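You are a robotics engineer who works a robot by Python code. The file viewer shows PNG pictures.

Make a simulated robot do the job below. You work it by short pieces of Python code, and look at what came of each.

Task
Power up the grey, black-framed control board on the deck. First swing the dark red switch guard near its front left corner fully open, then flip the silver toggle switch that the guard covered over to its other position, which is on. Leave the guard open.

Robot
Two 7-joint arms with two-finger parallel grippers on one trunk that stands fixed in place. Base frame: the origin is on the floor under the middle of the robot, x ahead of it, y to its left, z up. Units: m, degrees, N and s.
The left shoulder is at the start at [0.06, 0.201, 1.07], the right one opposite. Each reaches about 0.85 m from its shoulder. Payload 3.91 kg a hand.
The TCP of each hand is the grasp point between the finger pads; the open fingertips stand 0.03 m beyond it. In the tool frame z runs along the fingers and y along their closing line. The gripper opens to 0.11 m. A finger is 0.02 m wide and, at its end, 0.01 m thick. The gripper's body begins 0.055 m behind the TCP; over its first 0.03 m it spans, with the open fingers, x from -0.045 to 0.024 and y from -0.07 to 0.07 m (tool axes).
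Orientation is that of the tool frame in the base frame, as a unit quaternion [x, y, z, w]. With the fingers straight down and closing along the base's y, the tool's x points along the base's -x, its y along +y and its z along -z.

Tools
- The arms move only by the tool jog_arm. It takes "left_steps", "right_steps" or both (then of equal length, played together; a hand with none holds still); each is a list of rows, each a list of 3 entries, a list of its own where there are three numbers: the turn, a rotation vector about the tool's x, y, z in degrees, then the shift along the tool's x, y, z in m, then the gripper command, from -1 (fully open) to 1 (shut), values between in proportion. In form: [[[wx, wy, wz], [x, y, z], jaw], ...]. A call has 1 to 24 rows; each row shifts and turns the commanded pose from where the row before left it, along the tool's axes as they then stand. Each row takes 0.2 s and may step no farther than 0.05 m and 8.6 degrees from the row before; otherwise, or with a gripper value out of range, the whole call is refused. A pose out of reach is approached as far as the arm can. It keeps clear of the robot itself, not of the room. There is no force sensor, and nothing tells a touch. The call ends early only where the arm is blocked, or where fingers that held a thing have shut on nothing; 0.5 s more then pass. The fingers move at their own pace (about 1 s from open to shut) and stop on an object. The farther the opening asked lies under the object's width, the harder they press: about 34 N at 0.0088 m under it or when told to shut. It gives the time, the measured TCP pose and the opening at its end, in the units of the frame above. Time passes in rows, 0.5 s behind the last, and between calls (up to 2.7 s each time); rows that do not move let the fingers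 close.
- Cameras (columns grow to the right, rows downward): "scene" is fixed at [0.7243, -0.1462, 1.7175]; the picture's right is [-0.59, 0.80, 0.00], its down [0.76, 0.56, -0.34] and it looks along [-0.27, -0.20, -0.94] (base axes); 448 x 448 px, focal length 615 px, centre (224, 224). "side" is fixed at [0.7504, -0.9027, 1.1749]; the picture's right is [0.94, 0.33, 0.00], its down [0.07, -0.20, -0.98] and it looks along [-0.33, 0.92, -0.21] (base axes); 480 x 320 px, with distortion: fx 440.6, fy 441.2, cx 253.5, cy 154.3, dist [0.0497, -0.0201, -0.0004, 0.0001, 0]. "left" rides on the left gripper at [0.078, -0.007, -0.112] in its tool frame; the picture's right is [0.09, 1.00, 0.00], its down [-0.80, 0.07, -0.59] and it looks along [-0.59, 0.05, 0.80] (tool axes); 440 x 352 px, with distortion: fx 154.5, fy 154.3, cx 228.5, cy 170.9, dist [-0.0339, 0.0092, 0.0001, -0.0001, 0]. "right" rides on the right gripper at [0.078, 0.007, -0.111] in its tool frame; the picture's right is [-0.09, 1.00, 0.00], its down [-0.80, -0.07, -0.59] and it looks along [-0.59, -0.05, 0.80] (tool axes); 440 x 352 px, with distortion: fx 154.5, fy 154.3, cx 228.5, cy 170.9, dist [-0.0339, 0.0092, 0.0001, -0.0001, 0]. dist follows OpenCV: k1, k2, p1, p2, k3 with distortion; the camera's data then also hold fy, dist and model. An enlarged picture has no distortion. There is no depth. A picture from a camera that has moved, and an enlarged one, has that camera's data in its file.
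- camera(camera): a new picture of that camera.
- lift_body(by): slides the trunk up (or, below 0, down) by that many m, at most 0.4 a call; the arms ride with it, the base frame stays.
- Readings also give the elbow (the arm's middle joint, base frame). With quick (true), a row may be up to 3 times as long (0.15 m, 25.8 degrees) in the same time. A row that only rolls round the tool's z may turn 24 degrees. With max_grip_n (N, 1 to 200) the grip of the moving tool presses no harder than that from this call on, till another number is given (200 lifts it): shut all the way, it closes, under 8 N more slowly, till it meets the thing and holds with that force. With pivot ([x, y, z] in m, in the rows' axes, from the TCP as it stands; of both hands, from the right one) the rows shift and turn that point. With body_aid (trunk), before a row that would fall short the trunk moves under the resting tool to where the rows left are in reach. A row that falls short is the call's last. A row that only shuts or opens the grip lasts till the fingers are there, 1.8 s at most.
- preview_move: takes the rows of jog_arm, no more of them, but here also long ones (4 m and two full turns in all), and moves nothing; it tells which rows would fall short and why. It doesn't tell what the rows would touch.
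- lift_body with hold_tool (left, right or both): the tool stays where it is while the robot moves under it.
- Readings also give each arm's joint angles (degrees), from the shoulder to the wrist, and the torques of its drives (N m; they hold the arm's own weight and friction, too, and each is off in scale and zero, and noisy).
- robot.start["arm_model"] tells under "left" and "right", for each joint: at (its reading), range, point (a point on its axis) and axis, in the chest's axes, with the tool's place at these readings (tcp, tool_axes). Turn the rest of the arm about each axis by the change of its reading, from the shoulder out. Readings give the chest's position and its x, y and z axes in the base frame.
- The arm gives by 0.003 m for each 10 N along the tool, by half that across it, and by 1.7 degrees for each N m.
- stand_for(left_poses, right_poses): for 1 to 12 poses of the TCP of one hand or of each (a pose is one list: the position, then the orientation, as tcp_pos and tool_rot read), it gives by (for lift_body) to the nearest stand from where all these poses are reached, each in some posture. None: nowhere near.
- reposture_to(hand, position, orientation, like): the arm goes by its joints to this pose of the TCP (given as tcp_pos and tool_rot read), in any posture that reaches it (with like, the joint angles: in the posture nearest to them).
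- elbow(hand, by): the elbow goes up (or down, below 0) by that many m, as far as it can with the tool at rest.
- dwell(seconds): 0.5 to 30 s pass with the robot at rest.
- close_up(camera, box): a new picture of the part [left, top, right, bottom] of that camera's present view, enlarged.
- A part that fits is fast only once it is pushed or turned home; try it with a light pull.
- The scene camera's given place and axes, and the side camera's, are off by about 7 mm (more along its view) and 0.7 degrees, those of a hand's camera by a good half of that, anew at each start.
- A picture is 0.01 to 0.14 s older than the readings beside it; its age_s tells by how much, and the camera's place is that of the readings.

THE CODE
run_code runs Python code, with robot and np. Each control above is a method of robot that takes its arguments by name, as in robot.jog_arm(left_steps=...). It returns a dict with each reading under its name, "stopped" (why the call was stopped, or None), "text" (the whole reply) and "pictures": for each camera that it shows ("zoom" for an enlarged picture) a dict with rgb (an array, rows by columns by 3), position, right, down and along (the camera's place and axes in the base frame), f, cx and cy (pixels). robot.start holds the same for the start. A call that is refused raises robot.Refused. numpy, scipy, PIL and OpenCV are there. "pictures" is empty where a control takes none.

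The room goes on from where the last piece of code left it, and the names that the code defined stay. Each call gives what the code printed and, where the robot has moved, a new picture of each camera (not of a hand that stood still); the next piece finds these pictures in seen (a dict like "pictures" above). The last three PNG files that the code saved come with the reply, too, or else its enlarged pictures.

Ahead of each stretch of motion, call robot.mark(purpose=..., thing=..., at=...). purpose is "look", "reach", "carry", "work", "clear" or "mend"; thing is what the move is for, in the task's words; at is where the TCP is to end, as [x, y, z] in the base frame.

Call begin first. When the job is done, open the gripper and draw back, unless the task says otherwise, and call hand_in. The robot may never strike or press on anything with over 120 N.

Request:
begin()

```text
The code runs in /workdir/runs/start0.
t: 0.0
left_tcp_pos: [0.3763, -0.0202, 1.097]
left_tool_rot: [0.0, 1.0, -0.001, 0.0]
left_grip_width: 0.11
left_joint angles: [-45.2, 27.6, -4.0, 92.6, -13.6, 73.8, 46.9]
left_joint torques: [-3.6, -8.73, -0.12, -5.78, 0.12, 0.12, -0.04]
left_elbow: [0.1707, 0.1995, 1.3902]
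right_tcp_pos: [0.3752, -0.3853, 1.0783]
right_tool_rot: [0.0, 1.0, 0.001, 0.0]
right_grip_width: 0.11
right_joint angles: [27.4, 4.4, 10.6, 99.1, -21.1, 71.7, -10.9]
right_joint torques: [-1.91, -9.39, 1.96, -6.43, 0.05, -0.11, 0.08]
right_elbow: [0.0876, -0.3277, 1.3812]
trunk travel left (down, up): [-0.514, 0.076]
chest position: [0.0005, -0.0, 1.0689]
chest axes: [[1.0, 0.0002, -0.0014], [-0.0002, 1.0, 0.0009], [0.0014, -0.0009, 1.0]]
at 0 s; pictures: scene, right, left, side
```

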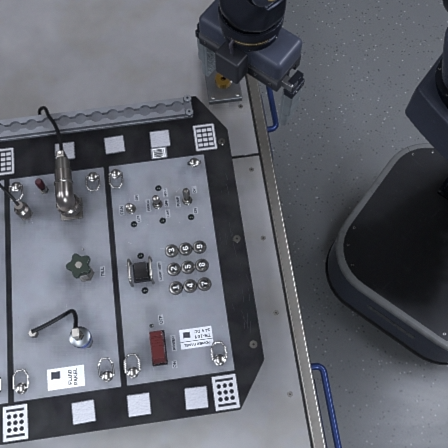

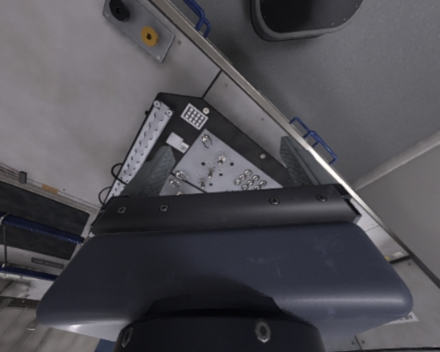

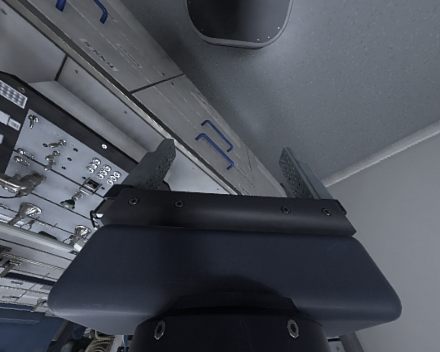

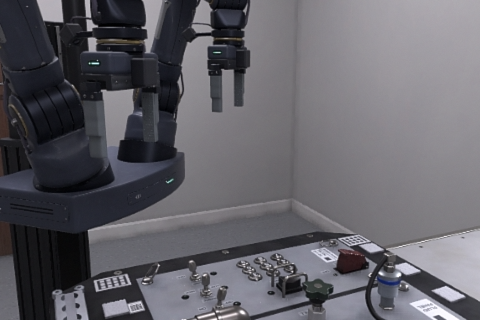

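```python
from PIL import Image
import json
for k,v in robot.start.items():
    if k not in ('pictures',): print(k, v)
for k,p in robot.start['pictures'].items():
    print(k,{a:b for a,b in p.items() if a!='rgb'})
z1=robot.close_up(camera='scene', box=[122,310,196,384])['pictures']['zoom']
z2=robot.close_up(camera='side', box=[312,232,392,292])['pictures']['zoom']
z3=robot.close_up(camera='scene', box=[80,230,260,410])['pictures']['zoom']
for z in (z1,z2,z3): print({a:b for a,b in z.items() if a!='rgb'}, z['rgb'].shape)
```

```text
stopped None
text t: 0.0
left_tcp_pos: [0.3763, -0.0202, 1.097]
left_tool_rot: [0.0, 1.0, -0.001, 0.0]
left_grip_width: 0.11
left_joint angles: [-45.2, 27.6, -4.0, 92.6, -13.6, 73.8, 46.9]
left_joint torques: [-3.6, -8.73, -0.12, -5.78, 0.12, 0.12, -0.04]
left_elbow: [0.1707, 0.1995, 1.3902]
right_tcp_pos: [0.3752, -0.3853, 1.0783]
right_tool_rot: [0.0, 1.0, 0.001, 0.0]
right_grip_width: 0.11
right_joint angles: [27.4, 4.4, 10.6, 99.1, -21.1, 71.7, -10.9]
right_joint torques: [-1.91, -9.39, 1.96, -6.43, 0.05, -0.11, 0.08]
right_elbow: [0.0876, -0.3277, 1.3812]
trunk travel left (down, up): [-0.514, 0.076]
chest position: [0.0005, -0.0, 1.0689]
chest axes: [[1.0, 0.0002, -0.0014], [-0.0002, 1.0, 0.0009], [0.0014, -0.0009, 1.0]]
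t 0.0
left_tcp_pos [0.3763, -0.0202, 1.097]
left_tool_rot [0.0, 1.0, -0.001, 0.0]
left_grip_width 0.11
left_joint angles [-45.2, 27.6, -4.0, 92.6, -13.6, 73.8, 46.9]
left_joint torques [-3.6, -8.73, -0.12, -5.78, 0.12, 0.12, -0.04]
left_elbow [0.1707, 0.1995, 1.3902]
right_tcp_pos [0.3752, -0.3853, 1.0783]
right_tool_rot [0.0, 1.0, 0.001, 0.0]
right_grip_width 0.11
right_joint angles [27.4, 4.4, 10.6, 99.1, -21.1, 71.7, -10.9]
right_joint torques [-1.91, -9.39, 1.96, -6.43, 0.05, -0.11, 0.08]
right_elbow [0.0876, -0.3277, 1.3812]
trunk travel left (down, up) [-0.514, 0.076]
chest position [0.0005, -0.0, 1.0689]
chest axes [[1.0, 0.0002, -0.0014], [-0.0002, 1.0, 0.0009], [0.0014, -0.0009, 1.0]]
arm_model {'left': {'at': [-45.2, 27.57, -4.0, 92.61, -13.61, 73.82, 46.85], 'range': [[-129.0, 129.0], [-84.0, 118.0], [-147.0, 147.0], [2.0, 152.0], [-164.0, 164.0], [-115.0, 115.0], [-172.0, 172.0]], 'point': [[0.0588, 0.147, -0.151], [0.0585, 0.2024, 0.0001], [0.0915, 0.202, 0.096], [0.1683, 0.2011, 0.3198], [0.234, 0.1312, 0.2922], [0.3735, -0.0175, 0.2335], [0.3736, -0.0176, 0.1635]], 'axis': [[-0.0013, 0.3437, 0.9391], [0.7098, 0.6618, -0.2413], [-0.3249, 0.0036, -0.9458], [0.6645, 0.7124, -0.2255], [-0.6575, 0.7009, 0.2767], [0.7295, 0.684, 0.0006], [-0.0019, 0.0012, 1.0]], 'slides': [False, False, False, False, False, False, False], 'tcp': [0.3739, -0.0178, 0.0285], 'tool_axes': [[-1.0, -0.0002, -0.0019], [-0.0002, 1.0, -0.0012], [0.0019, -0.0012, -1.0]]}, 'right': {'at': [27.41, 4.39, 10.61, 99.12, -21.06, 71.65, -10.93], 'range': [[-129.0, 129.0], [-84.0, 118.0], [-147.0, 147.0], [2.0, 152.0], [-164.0, 164.0], [-115.0, 115.0], [-172.0, 172.0]], 'point': [[0.0588, -0.1454, -0.1508], [0.0585, -0.2004, 0.0005], [0.0653, -0.2384, 0.0943], [0.0811, -0.3269, 0.3131], [0.1742,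 -0.3451, 0.2819], [0.372, -0.3837, 0.2157], [0.3722, -0.3838, 0.1457]], 'axis': [[0.0013, 0.3421, -0.9397], [0.4599, 0.8342, 0.3043], [0.0667, -0.3742, 0.925], [0.289, 0.8945, 0.341], [0.9324, -0.1821, -0.3123], [0.1916, 0.9815, -0.0003], [0.0025, -0.0008, -1.0]], 'slides': [False, False, False, False, False, False, False], 'tcp': [0.3725, -0.3839, 0.0107], 'tool_axes': [[-1.0, 0.002, -0.0025], [0.002, 1.0, -0.0008], [0.0025, -0.0008, -1.0]]}}
scene {'position': array([ 0.7243, -0.1462,  1.7175]), 'right': array([-0.5934,  0.8049,  0.    ]), 'down': array([ 0.7567,  0.5578, -0.341 ]), 'along': array([-0.2745, -0.2023, -0.9401]), 'f': 615.4, 'cx': 224.0, 'cy': 224.0, 'age_s': 0.034}
right {'position': array([ 0.2969, -0.3778,  1.1903]), 'right': array([0.0902, 0.996 , 0.0021]), 'down': array([ 0.801 , -0.0738,  0.5942]), 'along': array([ 0.5918, -0.0519, -0.8044]), 'f': 154.5, 'cx': 228.5, 'cy': 170.9, 'fy': 154.3, 'dist': array([-0.0339,  0.0092,  0.0001, -0.0001,  0.    ]), 'model': 'radial', 'age_s': 0.033}
left {'position': array([ 0.2983, -0.027 ,  1.209 ]), 'right': array([-8.880e-02,  9.961e-01, -3.000e-04]), 'down': array([0.8015, 0.0716, 0.5936]), 'along': array([ 0.5913,  0.0526, -0.8047]), 'f': 154.5, 'cx': 228.5, 'cy': 170.9, 'fy': 154.3, 'dist': array([-0.0339,  0.0092,  0.0001, -0.0001,  0.    ]), 'model': 'radial', 'age_s': 0.027}
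side {'position': array([ 0.7504, -0.9027,  1.1749]), 'right': array([0.943 , 0.3329, 0.    ]), 'down': array([ 0.0712, -0.2017, -0.9769]), 'along': array([-0.3252,  0.9211, -0.2139]), 'f': 440.6, 'cx': 253.5, 'cy': 154.3, 'fy': 441.2, 'dist': array([ 0.0497, -0.0201, -0.0004,  0.0001,  0.    ]), 'model': 'radial', 'age_s': 0.032}
{'position': array([ 0.7243, -0.1462,  1.7175]), 'right': array([-0.5934,  0.8049,  0.    ]), 'down': array([ 0.7567,  0.5578, -0.341 ]), 'along': array([-0.2745, -0.2023, -0.9401]), 'f': 3725.9, 'cx': 617.5, 'cy': -520.6, 'age_s': 0.034} (448, 448, 3)
{'position': array([ 0.7504, -0.9027,  1.1749]), 'right': array([0.943 , 0.3329, 0.    ]), 'down': array([ 0.0712, -0.2017, -0.9769]), 'along': array([-0.3252,  0.9211, -0.2139]), 'f': 2361.4, 'cx': -285.0, 'cy': -413.5, 'age_s': 0.032} (320, 480, 3)
{'position': array([ 0.7243, -0.1462,  1.7175]), 'right': array([-0.5934,  0.8049,  0.    ]), 'down': array([ 0.7567,  0.5578, -0.341 ]), 'along': array([-0.2745, -0.2023, -0.9401]), 'f': 1531.7, 'cx': 358.4, 'cy': -14.9, 'age_s': 0.034} (448, 448, 3)
at 0 s; pictures: 002_zoom.png, 003_zoom.png, 004_zoom.png
```

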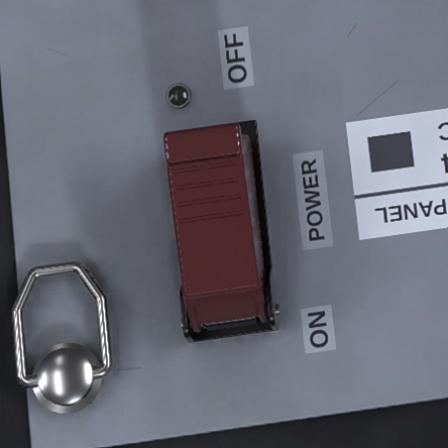

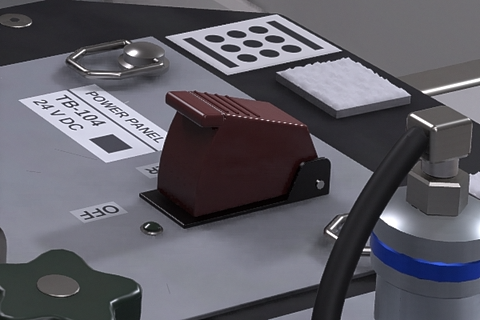

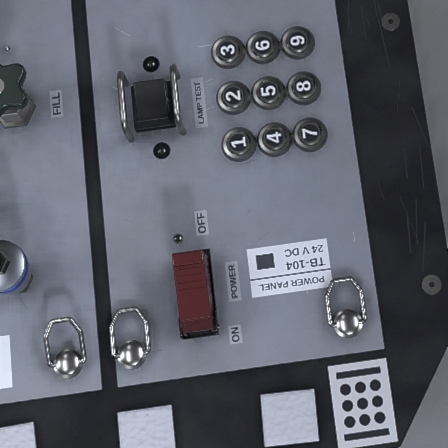

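```python
import cv2
from scipy.spatial.transform import Rotation as R
def ray(c,u,v):
    if 'dist' in c and c['dist'] is not None:
        K=np.array([[c['f'],0,c['cx']],[0,c.get('fy',c['f']),c['cy']],[0,0,1]])
        x,y=cv2.undistortPoints(np.array([[[u,v]]],float),K,np.array(c['dist']))[0,0]
    else:
        x=(u-c['cx'])/c['f'];y=(v-c['cy'])/c.get('fy',c['f'])
    d=np.array(c['along'])+x*np.array(c['right'])+y*np.array(c['down'])
    return np.array(c['position']),d/np.linalg.norm(d)
def tri(*rs):
    A=np.zeros((3,3));b=np.zeros(3)
    for o,d in rs:
        M=np.eye(3)-np.outer(d,d);A+=M;b+=M@o
    p=np.linalg.solve(A,b)
    return p,[np.linalg.norm(np.cross(p-o,d)) for o,d in rs]
def proj(c,P):
    q=np.array(P)-np.array(c['position'])
    x=q@c['right']/(q@c['along']);y=q@c['down']/(q@c['along'])
    if 'dist' in c and c['dist'] is not None:
        k1,k2,p1,p2,k3=c['dist'];r2=x*x+y*y;s=1+k1*r2+k2*r2*r2+k3*r2**3
        x,y=x*s+2*p1*x*y+p2*(r2+2*x*x),y*s+p1*(r2+2*y*y)+2*p2*x*y
    return np.array([c['cx']+c['f']*x,c['cy']+c.get('fy',c['f'])*y])
def onz(c,u,v,z):
    o,d=ray(c,u,v);return o+d*(z-o[2])/d[2]
np.set_printoptions(precision=4,suppress=True)
pairs={'led':((179,96),(152,228)),'lipL':((164,134),(216,120)),'lipR':((239,124),(168,95)),'pin':((183,324),(321,185)),'off':((236,57),(97,213)),'rearTopL':((187,295),(306,125))}
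for k,(a,b) in pairs.items(): print(k,tri(ray(z1,*a),ray(z2,*b)))
print('square',tri(ray(z1,391,152),ray(z2,111,144)))
def up(z,name,s=2):
    Image.fromarray(z['rgb']).resize((z['rgb'].shape[1]*s,z['rgb'].shape[0]*s),Image.LANCZOS).save(name)
up(z1,'a.png');up(z2,'b.png')
z4=robot.close_up(camera='side', box=[220,200,440,320])['pictures']['zoom'];up(z4,'c.png')
```

```text
led (array([ 0.6624, -0.319 ,  0.8737]), [np.float64(0.005360590115275694), np.float64(0.005360590115275806)])
lipL (array([ 0.675 , -0.3103,  0.9031]), [np.float64(0.007134656165209079), np.float64(0.007134656165209043)])
lipR (array([ 0.662 , -0.2985,  0.903 ]), [np.float64(0.005620654597242251), np.float64(0.005620654597242314)])
pin (array([ 0.7024, -0.2861,  0.8771]), [np.float64(0.005968136150852915), np.float64(0.005968136150852784)])
off (array([ 0.6472, -0.3142,  0.873 ]), [np.float64(0.004940673007440506), np.float64(0.004940673007440637)])
rearTopL (array([ 0.6975, -0.2863,  0.8942]), [np.float64(0.005935920113275468), np.float64(0.005935920113275322)])
square (array([ 0.6435, -0.2724,  0.8737]), [np.float64(0.004974357050171729), np.float64(0.004974357050171541)])
at 0 s; pictures: a.png, b.png, c.png
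```

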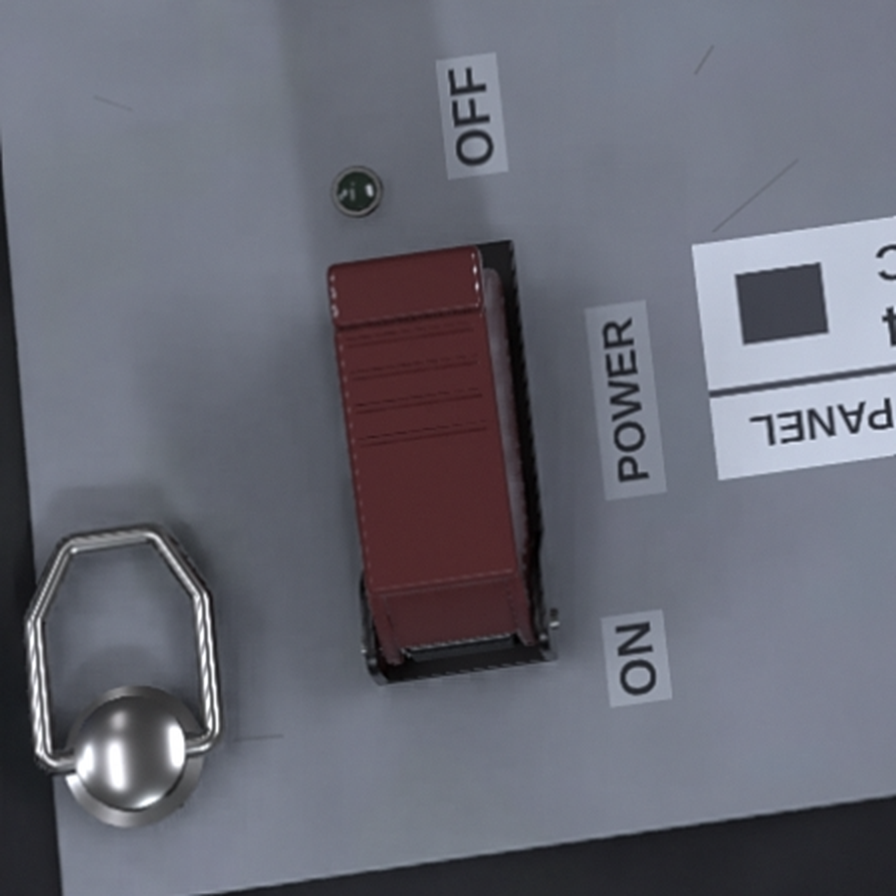

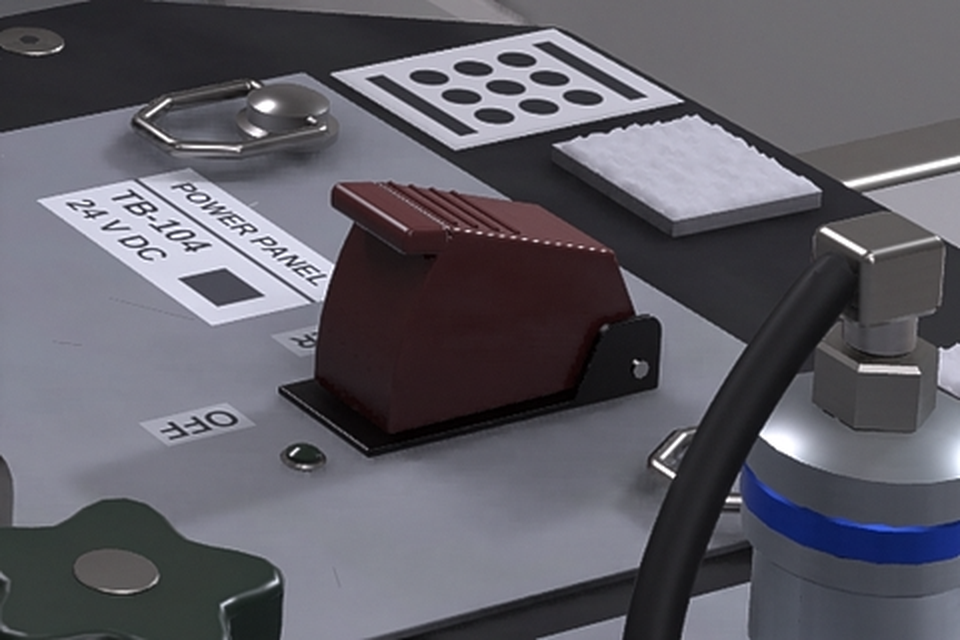

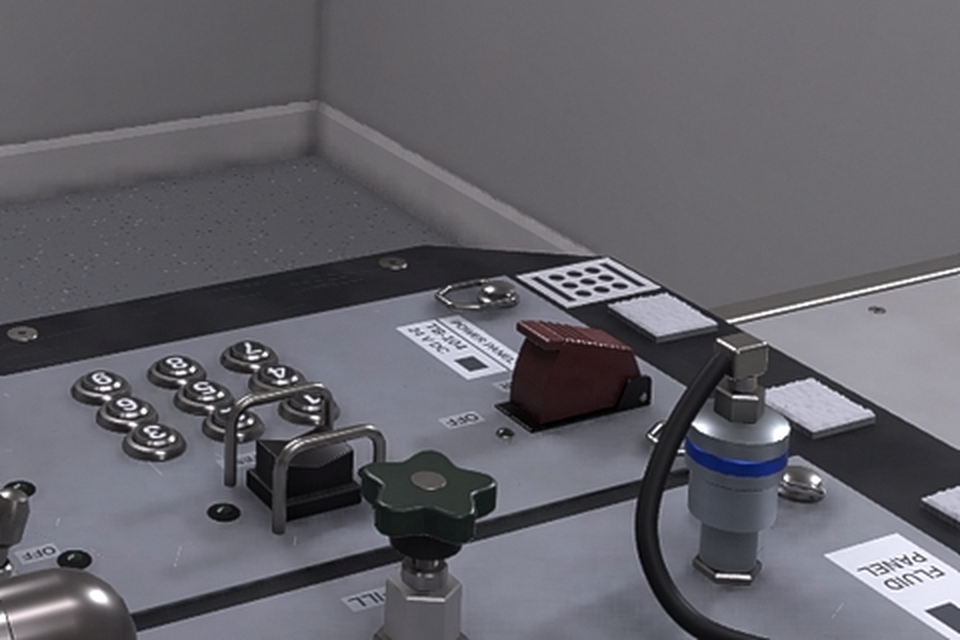

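```python
zr=robot.close_up(camera='right', box=[165,95,290,195])['pictures']['zoom'];up(zr,'a.png')
zl=robot.close_up(camera='left', box=[0,80,160,215])['pictures']['zoom'];up(zl,'b.png')
zs=robot.close_up(camera='scene', box=[80,115,270,305])['pictures']['zoom'];up(zs,'c.png')
```

```text
at 0 s; pictures: a.png, b.png, c.png
```

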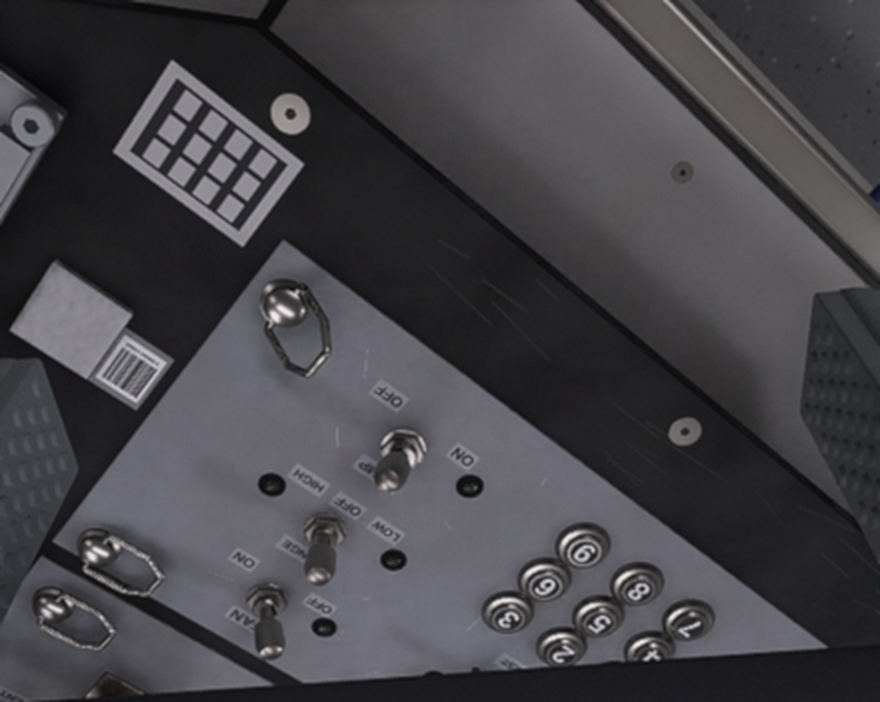

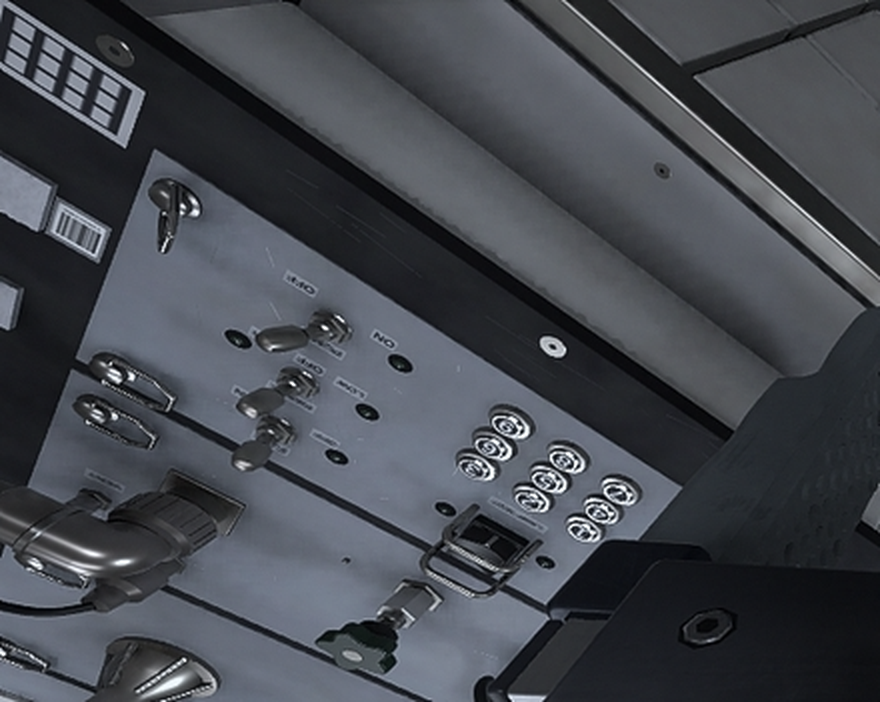

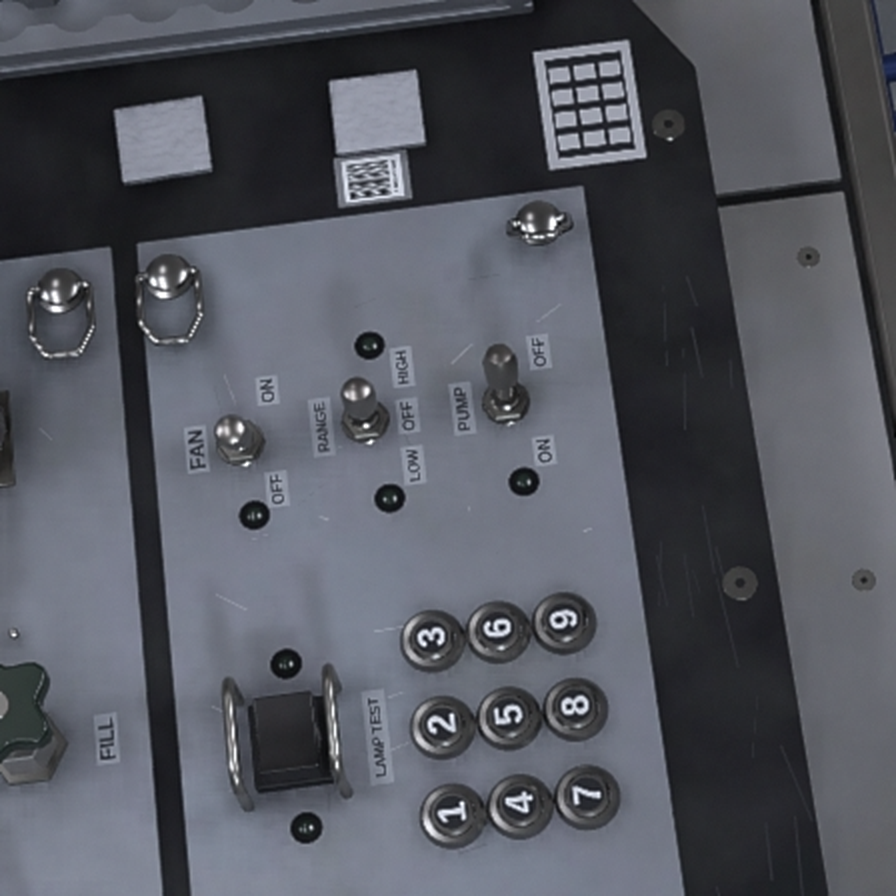

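```python
zd=robot.close_up(camera='side', box=[80,220,230,320])['pictures']['zoom'];up(zd,'a.png')
zg=robot.close_up(camera='side', box=[60,30,270,170])['pictures']['zoom'];up(zg,'b.png')
zh=robot.close_up(camera='scene', box=[180,0,320,140])['pictures']['zoom'];up(zh,'c.png')
```

```text
at 0 s; pictures: a.png, b.png, c.png
```

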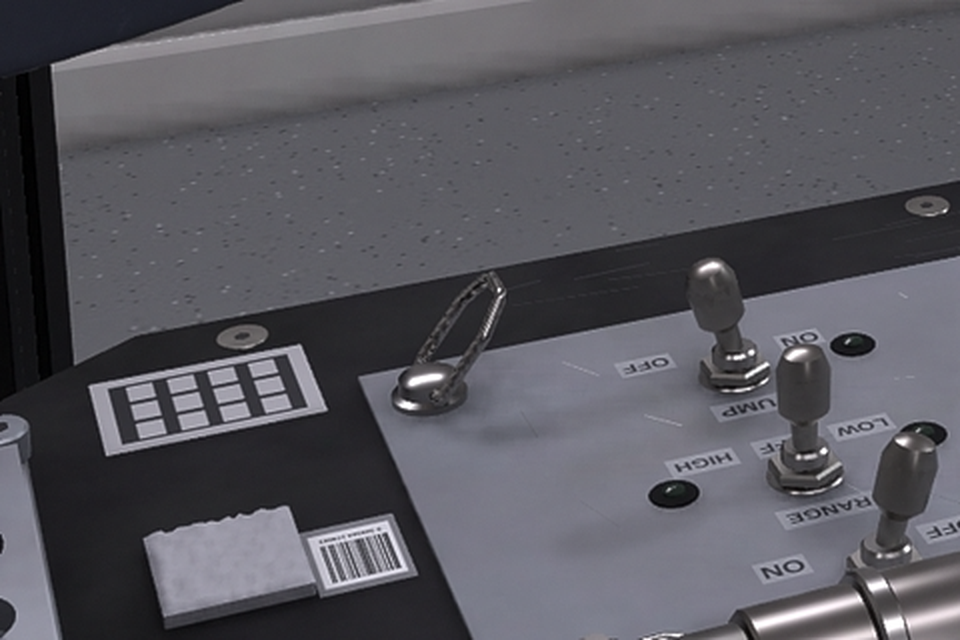

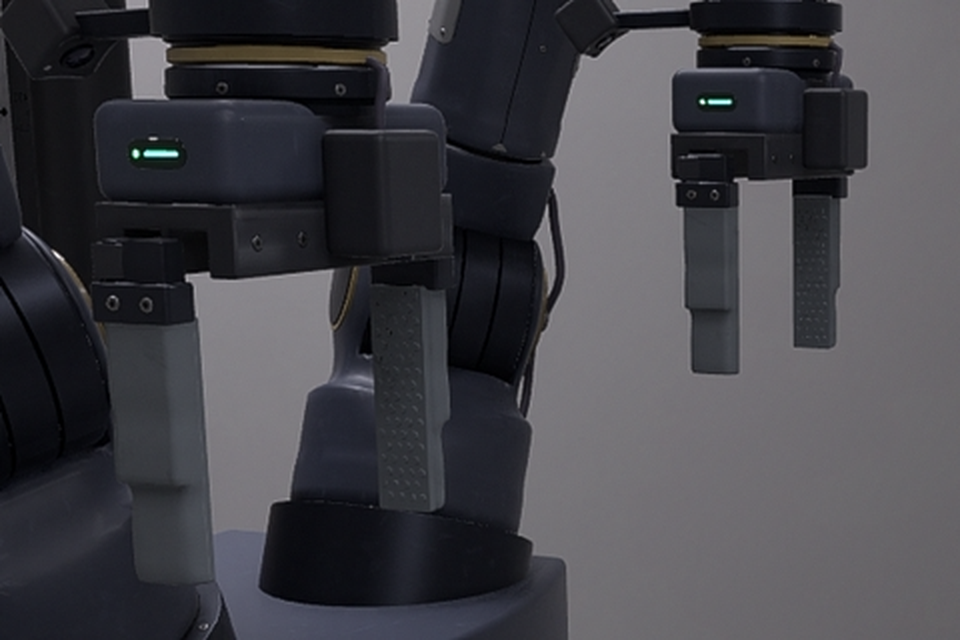

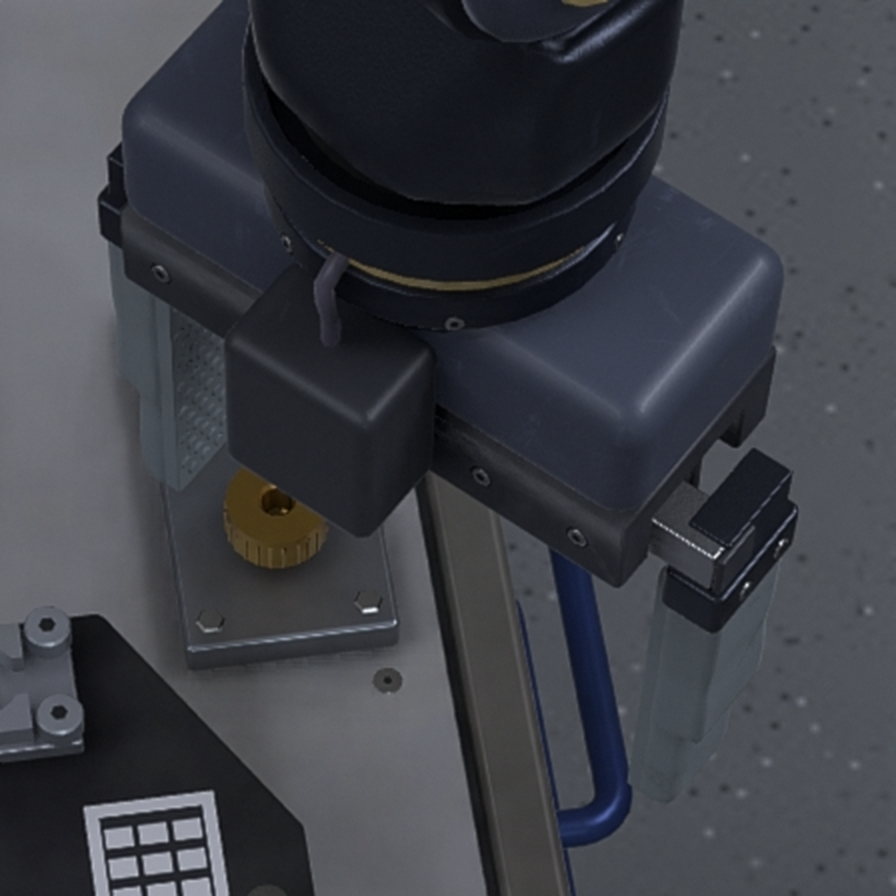

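```python
from scipy.optimize import least_squares
S=robot.start
def toolpose(r,h): return np.array(r[h+'_tcp_pos']),R.from_quat(r[h+'_tool_rot'])
obs=[]
def add(cam,pic,d,s=2):
    for k,(u,v) in d.items(): obs.append((cam,pic,k,np.array([u,v])/s))
add('right',zr,dict(s1=(290,114),s2=(685,431),pc=(283,240),lH=(271,484),lON=(469,486),lL=(393,560),lOFF=(323,627),ds1=(682,172),t2=(173,60),t3=(303,165),t4=(243,246),t1=(114,151)))
add('left',zl,dict(s1=(114,50),s2=(552,346),pc=(153,149),lH=(237,339),lON=(400,363),lL=(367,411),lOFF=(336,456),ds1=(662,171),t3=(145,92),t4=(126,147),lA=(445,509),lB=(545,563),knob=(352,656)))
add('scene',zs,dict(s1=(668,124),s2=(739,582),pc=(583,186),lH=(369,345),lON=(523,481),lL=(389,498),lOFF=(254,515),ds1=(808,257),t1=(533,52),t2=(629,41),t3=(646,158),t4=(551,169),lA=(286,663),lB=(306,828)))
add('side',zd,dict(s1=(242,336),s2=(927,205),pc=(359,377),lH=(674,492),lON=(852,343),t2=(89,385),t3=(301,345),t4=(327,411),t1=(107,455)))
add('side',z4,dict(s3=(393,263),lA=(223,511)))
add('side',z2,dict(knob=(116,570),lP=(303,456),sq=(221,288),off=(196,424),la1=(214,325),la2=(37,201),u1=(459,150),u2=(331,74),pc2=(305,73)))
add('scene',z1,dict(lP=(357,191),sq=(782,303),off=(472,116),la1=(692,245)))
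add('scene',z3,dict(s3=(431,284),u1=(328,366),u2=(387,358),pc2=(384,348),la2=(328,238.5)),1)
pr,Rr=toolpose(S,'right');pl,Rl=toolpose(S,'left')
known={'rf1':pr+[-.01,.055,-.03],'rf2':pr+[.01,.055,-.03],'rf3':pr+[-.01,-.065,-.03],'rf4':pr+[.01,-.055,-.03],'rf5':pr+[.01,.065,-.03],
 'lf1':pl+[-.01,.055,-.03],'lf2':pl+[.01,.055,-.03],'lf3':pl+[-.01,-.065,-.03],'lf4':pl+[.01,-.055,-.03]}
add('side',zg,dict(rf1=(381,508),rf2=(432,512),rf3=(136,583),rf4=(215,582),lf1=(794,347),lf2=(829,349),lf3=(691,373),lf4=(739,373)))
add('scene',zh,dict(rf4=(180,491),rf5=(668,804),rf2=(634,787)))
cams=['scene','side','left','right']
def adj(pic,e):
    M=np.array([pic['right'],pic['down'],pic['along']]).T
    M2=M@R.from_rotvec(e[3:]).as_matrix()
    c={k:v for k,v in pic.items()}
    c['position']=np.array(pic['position'])+M@e[:3];c['right'],c['down'],c['along']=M2.T
    return c
flat=['pc','pc2','sq','off','la1','la2']
def BA():
    global E,PT,Z0
    names=sorted({o[2] for o in obs if o[2] not in known})
    names=[n for n in names if sum(o[2]==n for o in obs)>1]
    P0=[tri(*[ray(o[1],*o[3]) for o in obs if o[2]==n])[0] for n in names]
    def f(x,show=False):
        e=dict(zip(cams,x[:24].reshape(4,6)));P=dict(zip(names,x[25:].reshape(-1,3)));P.update(known);r=[]
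        for cam,pic,k,uv in obs:
            if k not in P: continue
            c=adj(pic,e[cam]);dep=(P[k]-c['position'])@c['along']
            d=(proj(c,P[k])-uv)*dep/c['f']
            if show and np.linalg.norm(d)>0.0008: print(cam,k,d*1000)
            r+=list(d/(0.0012 if k in known else 0.0005))
        for c in cams:
            s=1 if c in('scene','side') else .55
            r+=list(e[c][:3]/(np.array([.004,.004,.006])*s))+list(e[c][3:]/(np.radians(.45)*s))
        r+=[(P[k][2]-x[24])/.0005 for k in flat]
        return np.array(r)
    so=least_squares(f,np.r_[np.zeros(24),.873,np.ravel(P0)],x_scale=.001,loss='soft_l1',f_scale=2)
    f(so.x,True)
    E=dict(zip(cams,so.x[:24].reshape(4,6)));PT=dict(zip(names,so.x[25:].reshape(-1,3)));Z0=so.x[24]
    for c in cams: print(c,E[c][:3]*1000,np.degrees(E[c][3:]))
    C=np.linalg.inv(so.jac.T@so.jac);i=25+3*names.index('lP');print('sd lP',np.sqrt(np.diag(C))[i:i+3]*1000,'Z0',Z0)
BA()
for k,v in PT.items(): print(k,v)
d=PT['pc2']-PT['pc'];print(np.degrees(np.arctan2(d[1],d[0])),np.linalg.norm(d))
d=PT['s3']-PT['s1'];print(np.degrees(np.arctan2(d[1],d[0])),np.linalg.norm(d))
```

```text
left ds1 [-1.3803 -0.0523]
scene ds1 [ 17.6752 108.9873]
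side rf1 [-1.3834  0.4256]
side rf2 [-0.9457  0.4102]
side rf3 [-1.0321 -0.0226]
side lf2 [ 0.9337 -0.2107]
side lf4 [ 1.1803 -0.1193]
scene rf5 [0.5568 1.4462]
scene rf2 [-1.024  -0.5314]
scene [-8.5218 -2.0391 -7.9471] [ 0.16   -0.3914 -0.3688]
side [-3.1564  1.6556  7.2436] [ 0.1907 -0.1133 -0.2789]
left [-5.1313 -1.831   3.8086] [-0.0133 -0.1817  0.1501]
right [ 2.5382 -0.1071  5.0124] [-0.0894 -0.0549  0.05  ]
sd lP [1.3954 1.2953 1.3328] Z0 0.8816768995503919
ds1 [ 0.4376 -0.2995  0.7844]
knob [ 0.6631 -0.4523  0.9281]
lA [ 0.5953 -0.4073  0.8822]
lB [ 0.6314 -0.3699  0.8821]
lH [ 0.4984 -0.4534  0.8824]
lL [ 0.5348 -0.416   0.8819]
lOFF [ 0.5642 -0.4461  0.8819]
lON [ 0.5054 -0.3859  0.8822]
lP [ 0.6643 -0.3311  0.8822]
la1 [ 0.6464 -0.2968  0.8817]
la2 [ 0.6147 -0.2647  0.8815]
off [ 0.6496 -0.3261  0.8817]
pc [ 0.4136 -0.4337  0.8818]
pc2 [ 0.6437 -0.2045  0.8816]
s1 [ 0.3785 -0.4254  0.8808]
s2 [ 0.4913 -0.3129  0.8806]
s3 [ 0.6004 -0.2044  0.8804]
sq [ 0.6453 -0.2846  0.8817]
t1 [ 0.384  -0.4766  0.8806]
t2 [ 0.3617 -0.4542  0.8805]
t3 [ 0.3926 -0.424   0.8807]
t4 [ 0.4145 -0.446   0.8805]
u1 [ 0.6695 -0.223   0.8804]
u2 [ 0.6469 -0.2001  0.8801]
44.885240105559845 0.32474619114384395
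44.87353180063673 0.3131270351102377
at 0 s; pictures: none, as the robot has not moved
```

```python
obs=[o for o in obs if not(o[0]=='scene' and o[2]=='ds1')]
add('scene',zs,dict(ds1=(863,580)))
BA()
d=PT['pc2']-PT['pc'];ang=np.arctan2(d[1],d[0]);print(np.degrees(ang))
U=np.array([np.cos(ang),np.sin(ang),0]);V=np.array([-np.sin(ang),np.cos(ang),0]);W=np.array([0,0,1.]);B=np.array([U,V,W])
c1=adj(z1,E['scene']);c2=adj(z2,E['side'])
g={'pin':((365,650),(642,369)),'lipL':((329,268),(410,236)),'lipR':((478,247),(333,188)),'lipbackL':((335,326),(450,230)),'rearTopL':((372,590),(612,251)),'rearTopR':((517,570),(532,204)),'baseFR':((513,241),(279,386)),'earback':((372,682),(660,322))}
G={}
for k,(a,b) in g.items():
    G[k],e=tri(ray(c1,a[0]/2,a[1]/2),ray(c2,b[0]/2,b[1]/2));print(k,G[k],round(e[0]*1000,2))
pinR=onz(c1,558/2,618/2,G['pin'][2]);H=(pinR+G['pin'])/2;print('H',H,'Z0',Z0)
for k in G: print(k,B@(G[k]-H)*1000)
for k in ('lP','lB','lA','knob','pc2'): print(k,B@(PT[k]-H)*1000)
def onv(c,u,v,vv):
    o,d=ray(c,u,v);t=(vv-(o-H)@V)/(d@V);return B@(o+t*d-H)*1000
for k,p in dict(liptop=(410,234),lipbot=(410,252),liproot=(437,257),f1=(415,300),f2=(398,350),f3=(391,395),fbot=(392,432),botrear=(576,392),top1=(452,231),rt=(612,251),rear=(634,316)).items(): print(k,onv(c2,p[0]/2,p[1]/2,-.009))
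```

```text
side rf1 [-1.0636  0.3104]
side rf2 [-0.7974  0.3061]
side rf4 [ 0.6876 -0.4381]
side lf4 [ 0.9635 -0.0936]
scene rf4 [0.4895 0.9416]
scene rf5 [0.148  0.9576]
scene rf2 [-1.3758 -0.983 ]
scene [ -4.8821   1.2948 -13.7651] [ 0.3008 -0.6674 -0.3827]
side [-0.5631  0.8949  1.6959] [ 0.1126 -0.234  -0.3242]
left [-1.8332 -0.7743  1.1513] [-0.0854 -0.1402  0.2494]
right [1.4209 0.5977 2.8763] [-0.0568  0.0554  0.0706]
sd lP [1.318  1.2066 1.2689] Z0 0.880288237000641
44.963373591400746
pin [ 0.7062 -0.2968  0.884 ] 0.1
lipL [ 0.6776 -0.3217  0.9094] 0.19
lipR [ 0.6658 -0.31    0.9093] 0.12
lipbackL [ 0.6821 -0.3172  0.909 ] 0.19
rearTopL [ 0.7013 -0.2973  0.9004] 0.01
rearTopR [ 0.6898 -0.286   0.9004] 0.3
baseFR [ 0.6605 -0.3129  0.8811] 0.01
earback [ 0.7083 -0.293   0.8893] 0.47
H [ 0.6984 -0.2892  0.884 ] Z0 0.880288237000641
pin [  0.2027 -10.8435   0.    ]
lipL [-37.6805  -8.224   25.4447]
lipR [-37.759    8.3433  25.3137]
lipbackL [-31.2946  -8.2348  25.0535]
rearTopL [-3.6568 -7.7887 16.4744]
rearTopR [-3.8084  8.4183 16.4483]
baseFR [-43.5555  10.1036  -2.8278]
earback [ 4.3037 -9.6194  5.3582]
lP [-51.8635  -7.0639  -3.0897]
lB [-102.7697  -11.3246   -2.4988]
lA [-155.3399  -12.5532   -2.9085]
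knob [-139.0843  -93.2044   43.6425]
pc2 [23.3908 98.0118 -3.7567]
liptop [-38.0629  -9.      26.0863]
lipbot [-37.9117  -9.      23.5445]
liproot [-33.5212  -9.      21.9852]
f1 [-36.702   -9.      16.5804]
f2 [-39.0183  -9.      10.0159]
f3 [-39.7695  -9.       3.8187]
fbot [-39.2984  -9.      -1.5258]
botrear [-9.3055 -9.     -2.1614]
top1 [-31.3222  -9.      25.2016]
rt [-4.6979 -9.     17.1949]
rear [-0.281  -9.      6.9667]
at 0 s; pictures: none, as the robot has not moved
```

```python
cs=adj(S['pictures']['scene'],E['scene']);c4=adj(z4,E['side']);czs=adj(zs,E['scene'])
p,e=tri(ray(cs,76,332),ray(c4,742/2,340/2));print('coupling top',B@(p-H)*1000,e)
p,e=tri(ray(czs,231/2,740/2),ray(c4,330/2,433/2));print('loop top',B@(p-H)*1000,e)
def Rt(t):
    t=np.radians(t);z=np.sin(t)*U-np.cos(t)*W;y=V;return R.from_matrix(np.array([np.cross(y,z),y,z]).T)
def bw(u,v,w): return H+(u*U+v*V+w*W)/1000
def pose(u,v,w,t,off=(0,0,.025)):
    r=Rt(t);return bw(u,v,w)-r.apply(off),r
def jaw(o): return float(1-o/.055)
def rows(start,poses,jaws):
    p,r=start;out=[]
    if np.isscalar(jaws): jaws=[jaws]*len(poses)
    for (q,s),j in zip(poses,jaws):
        out.append([np.degrees((r.inv()*s).as_rotvec()).tolist(),r.inv().apply(q-p).tolist(),float(j)]);p,r=q,s
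    return out
def ease(n): 
    s=np.arange(1,n+1)/n;return s*s*(3-2*s)
grasp=pose(-30,0,13.5,35)
zt=grasp[1].apply([0,0,1]);pre=(grasp[0]-.045*zt,grasp[1])
st=toolpose(S,'right')
def bez(P,s):
    P=[np.array(p) for p in P]
    while len(P)>1: P=[a+(b-a)*s for a,b in zip(P,P[1:])]
    return P[0]
def slerp(a,b,s): return a*R.from_rotvec((a.inv()*b).as_rotvec()*s)
ss=ease(14)
path=[(bez([st[0],pre[0]-.11*zt,pre[0]],s),slerp(st[1],pre[1],s)) for s in ss]
r1=rows(st,path,[jaw(.11+(.04-.11)*s) for s in ss])
print(max(np.linalg.norm(r[0]) for r in r1),max(np.linalg.norm(r[1]) for r in r1))
print(robot.preview_move(right_steps=r1)['text'])
def rot(u,w,th):
    th=np.radians(th);return u*np.cos(th)+w*np.sin(th),-u*np.sin(th)+w*np.cos(th)
sw=[]
for th in np.linspace(0,110,8):
    u,w=rot(-30,13.5,th);sw.append(pose(u,0,w,35-20*th/100))
print(robot.preview_move(right_steps=rows(st,path+sw,0))['text'])
print(pre[0],grasp[0])
```

```text
coupling top [-42.7765 -96.8957  64.6849] [np.float64(0.0007333847801510357), np.float64(0.0007333847801510762)]
loop top [-126.9847  -27.2759   22.231 ] [np.float64(0.0014376317163813269), np.float64(0.0014376317163816727)]
6.000529267051046 0.03567392574685601
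every row is in reach
every row is in reach
[ 0.6488 -0.3388  0.9548] [ 0.6671 -0.3206  0.9179]
at 0 s; pictures: scene, side
```

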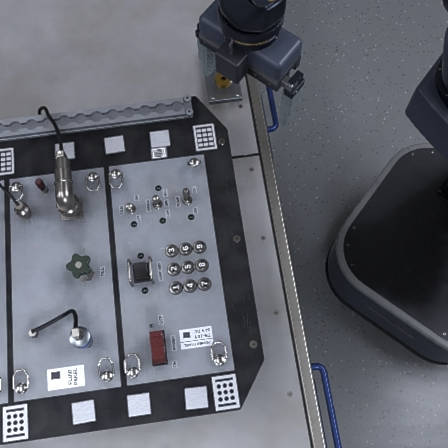

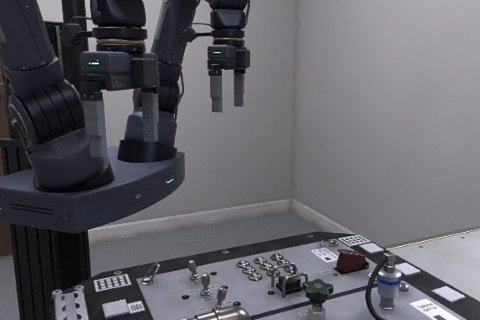

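```python
robot.mark(purpose='reach',thing='dark red switch guard',at=pre[0].tolist())
r=robot.jog_arm(right_steps=r1);print(r['text']);cmd=pre
def err(r,cmd):
    p,q=toolpose(r,'right');print('err mm',B@(p-cmd[0])*1000,'deg',np.degrees((cmd[1].inv()*q).as_rotvec()))
err(r,cmd)
def look(cam,P,half,name,s=2):
    c=robot.camera(camera=cam)['pictures'][cam];u,v=proj(adj(c,E[cam]),P);h,w=c['rgb'].shape[:2]
    hx=half;hy=half*h/w
    z=robot.close_up(camera=cam,box=[int(round(u-hx)),int(round(v-hy)),int(round(u+hx)),int(round(v+hy))])['pictures']['zoom'];up(z,name,s);return z
ya=look('right',bw(-45,0,25),70,'a.png');yb=look('side',bw(-45,0,25),60,'b.png');yc=look('scene',bw(-40,0,25),45,'c.png')
```

```text
t: 4.0
left_tcp_pos: [0.3762, -0.0205, 1.0967]
left_tool_rot: [0.0, 1.0, 0.0, -0.001]
left_grip_width: 0.11
left_joint angles: [-45.3, 27.5, -4.0, 92.7, -13.6, 73.8, 47.0]
left_joint torques: [-3.72, -8.58, 0.0, -5.9, 0.1, 0.12, -0.06]
left_elbow: [0.1707, 0.1995, 1.3902]
right_tcp_pos: [0.6475, -0.3394, 0.9572]
right_tool_rot: [-0.361, 0.884, 0.114, 0.275]
right_grip_width: 0.0409
right_joint angles: [34.6, 48.5, 28.1, 64.1, -10.4, 49.6, -62.8]
right_joint torques: [-5.15, -19.44, 4.3, -5.16, 0.6, -0.49, 0.04]
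right_elbow: [0.2655, -0.4137, 1.2303]
right joints allow a turn about the tool's z of: [260.0, -130.0]
trunk travel left (down, up): [-0.514, 0.076]
chest position: [0.0024, -0.0013, 1.07]
chest axes: [[1.0, 0.0, -0.002], [0.0, 1.0, 0.0011], [0.002, -0.0011, 1.0]]
err mm [-1.3233  0.5027  2.3889] deg [0.1343 0.3686 0.4942]
at 4 s; pictures: scene, right, side, a.png, b.png, c.png
```

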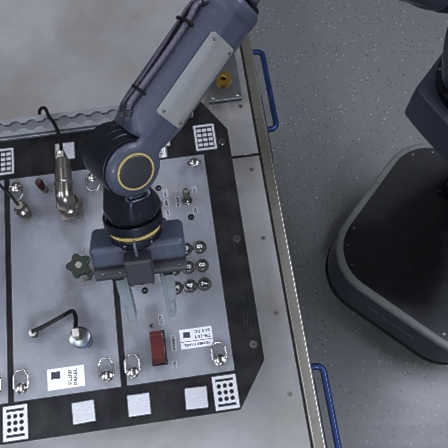

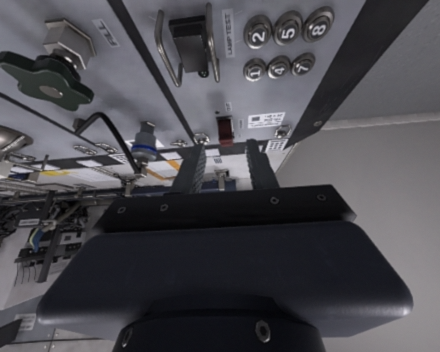

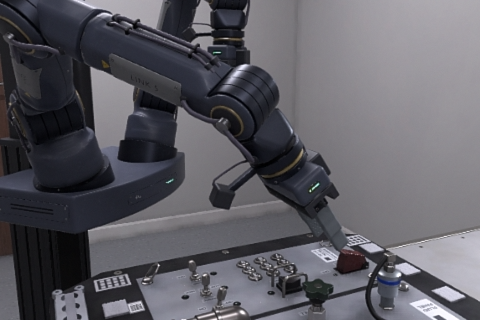

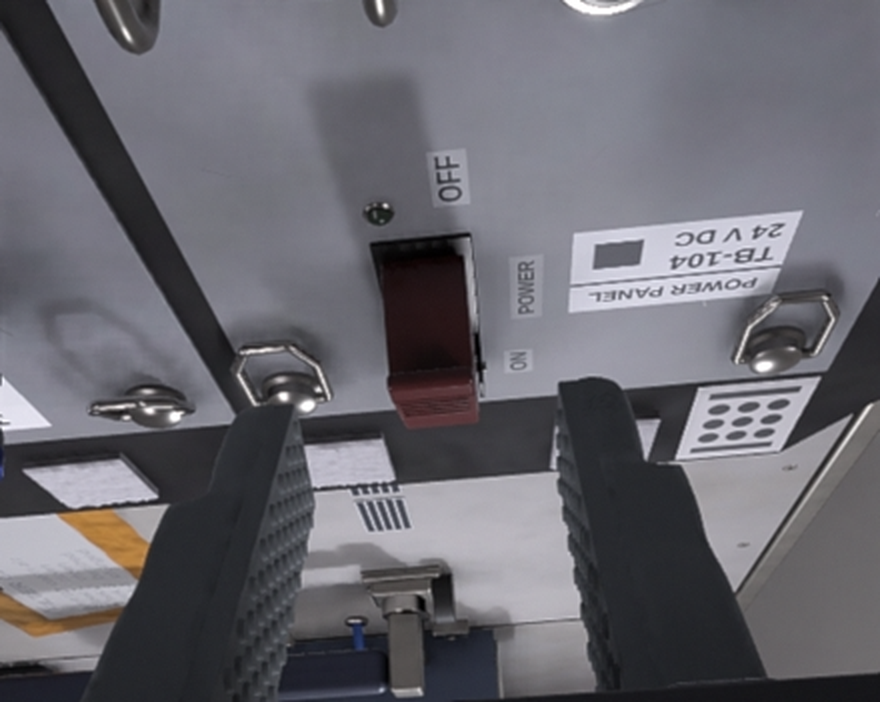

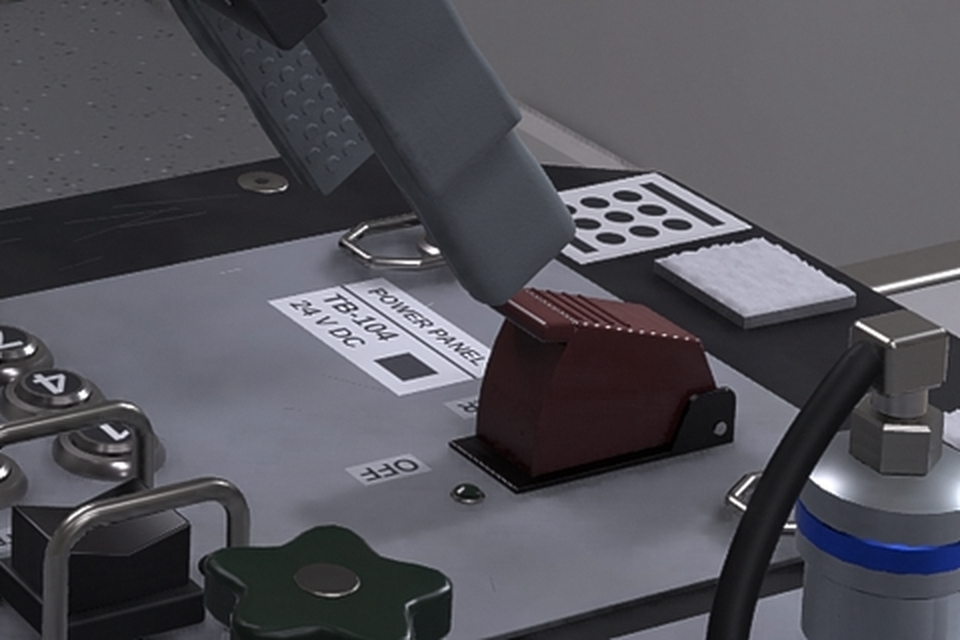

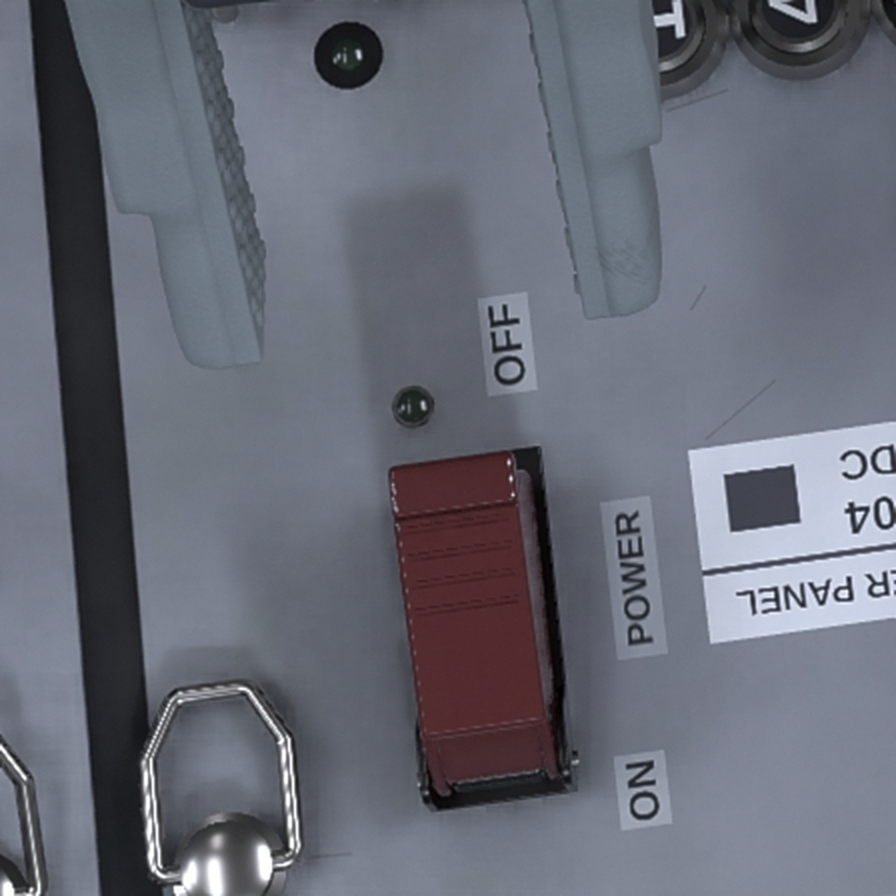

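```python
ca,cb,cc=adj(ya,E['right']),adj(yb,E['side']),adj(yc,E['scene'])
p,q=toolpose(r,'right');o=r['right_grip_width']/2
print('cam now vs reading',B@(np.array(ya['position'])-(p+q.apply([.078,.007,-.111])))*1000, B@(np.array(r['pictures']['right']['position'])-np.array(ya['position']))*1000 if 'right' in r['pictures'] else None)
print('cam in tool at start',Rr.inv().apply(S['pictures']['right']['position']-pr), 'now', q.inv().apply(ya['position']-p))
for x in(-.01,.01):
    for y in(-o,o):
        P=p+q.apply([x,y,.03]);print(x,round(y,3),B@(P-H)*1000,'hand',proj(ca,P)*2,'side',proj(cb,P)*2,'scene',proj(cc,P)*2)
for k in ('lipL','lipR','baseFR'): print(k,proj(ca,G[k])*2)
for k in ('lP','sq','off','la1','la2','u1','u2'): print(k,proj(ca,PT[k])*2)
print(B@(tri(ray(cb,328/2,196/2),ray(ca,558/2,383/2))[0]-H)*1000)
for uv in((262,362),(583,319)): print(B@(onz(cc,uv[0]/2,uv[1]/2,(p+q.apply([-.01,0,.03]))[2])-H)*1000)
```

```text
cam now vs reading [-1.712  -0.7293  0.371 ] None
cam in tool at start [ 0.0783  0.0077 -0.112 ] now [ 0.0792  0.0063 -0.1123]
-0.01 -0.02 [-46.3694 -20.1023  54.1662] hand [331.6575 507.2673] side [555.3081 206.0897] scene [265.3065 377.4412]
-0.01 0.02 [-46.025   20.7961  54.2889] hand [567.0436 489.7211] side [416.1898 121.7829] scene [577.687  336.0742]
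0.01 -0.02 [-62.8252 -19.9296  42.8005] hand [311.9126 402.9545] side [470.4272 286.1725] scene [267.591  272.0935]
0.01 0.02 [-62.4808  20.9687  42.9233] hand [565.4317 382.6088] side [335.2757 196.6383] scene [573.7137 231.736 ]
lipL [399.7599 382.0557]
lipR [485.8365 373.6517]
baseFR [484.1349 230.7236]
lP [390.7298 209.0451]
sq [630.7645 249.4086]
off [462.4743 172.4236]
la1 [586.4631 228.658 ]
la2 [821.1429 205.5561]
u1 [708.8494 385.1191]
u2 [833.7416 373.4851]
[-64.9049  19.585   44.1093]
[-48.4137 -20.294   54.2275]
[-48.1579  21.7644  54.2275]
at 4 s; pictures: none, as the robot has not moved
```

```python
cur=(pre[0]+B.T@np.array([-3.3,.6,3.0])/1000,q)
robot.mark(purpose='reach',thing='dark red switch guard',at=grasp[0].tolist())
ss=ease(5)
path=[(cur[0]+(grasp[0]-cur[0])*s,slerp(cur[1],grasp[1],s)) for s in ss]+[grasp]
r=robot.jog_arm(right_steps=rows(cur,path,[jaw(.04-.01*s) for s in ss]+[1]),max_grip_n=5);print(r['text']);cmd=grasp;err(r,cmd)
def looks():
    global ya,yb,yc,ca,cb,cc
    ya=look('right',bw(-20,0,20),60,'a.png');yb=look('side',bw(-15,0,22),48,'b.png');yc=look('scene',bw(-15,0,20),38,'c.png')
    ca,cb,cc=adj(ya,E['right']),adj(yb,E['side']),adj(yc,E['scene'])
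looks()
```

```text
t: 6.5
left_tcp_pos: [0.3762, -0.0204, 1.0967]
left_tool_rot: [0.0, 1.0, 0.0, -0.001]
left_grip_width: 0.11
left_joint angles: [-45.3, 27.5, -4.0, 92.7, -13.6, 73.8, 47.0]
left_joint torques: [-3.71, -8.29, -0.31, -5.91, 0.08, 0.15, -0.03]
left_elbow: [0.1707, 0.1995, 1.3902]
right_tcp_pos: [0.6702, -0.3187, 0.9179]
right_tool_rot: [-0.367, 0.879, 0.116, 0.281]
right_grip_width: 0.0171
right_joint angles: [32.3, 54.9, 27.2, 60.9, -11.3, 46.1, -63.3]
right_joint torques: [-5.43, -19.13, 3.88, -5.64, 0.45, -0.52, 0.04]
right_elbow: [0.2921, -0.4031, 1.2038]
right joints allow a turn about the tool's z of: [270.0, -130.0]
trunk travel left (down, up): [-0.514, 0.076]
chest position: [0.0024, -0.0012, 1.07]
chest axes: [[1.0, 0.0, -0.002], [0.0, 1.0, 0.001], [0.002, -0.001, 1.0]]
err mm [ 3.5551 -0.8919 -0.0492] deg [-0.0739 -0.401  -0.336 ]
at 7 s; pictures: scene, right, side, a.png, b.png, c.png
```

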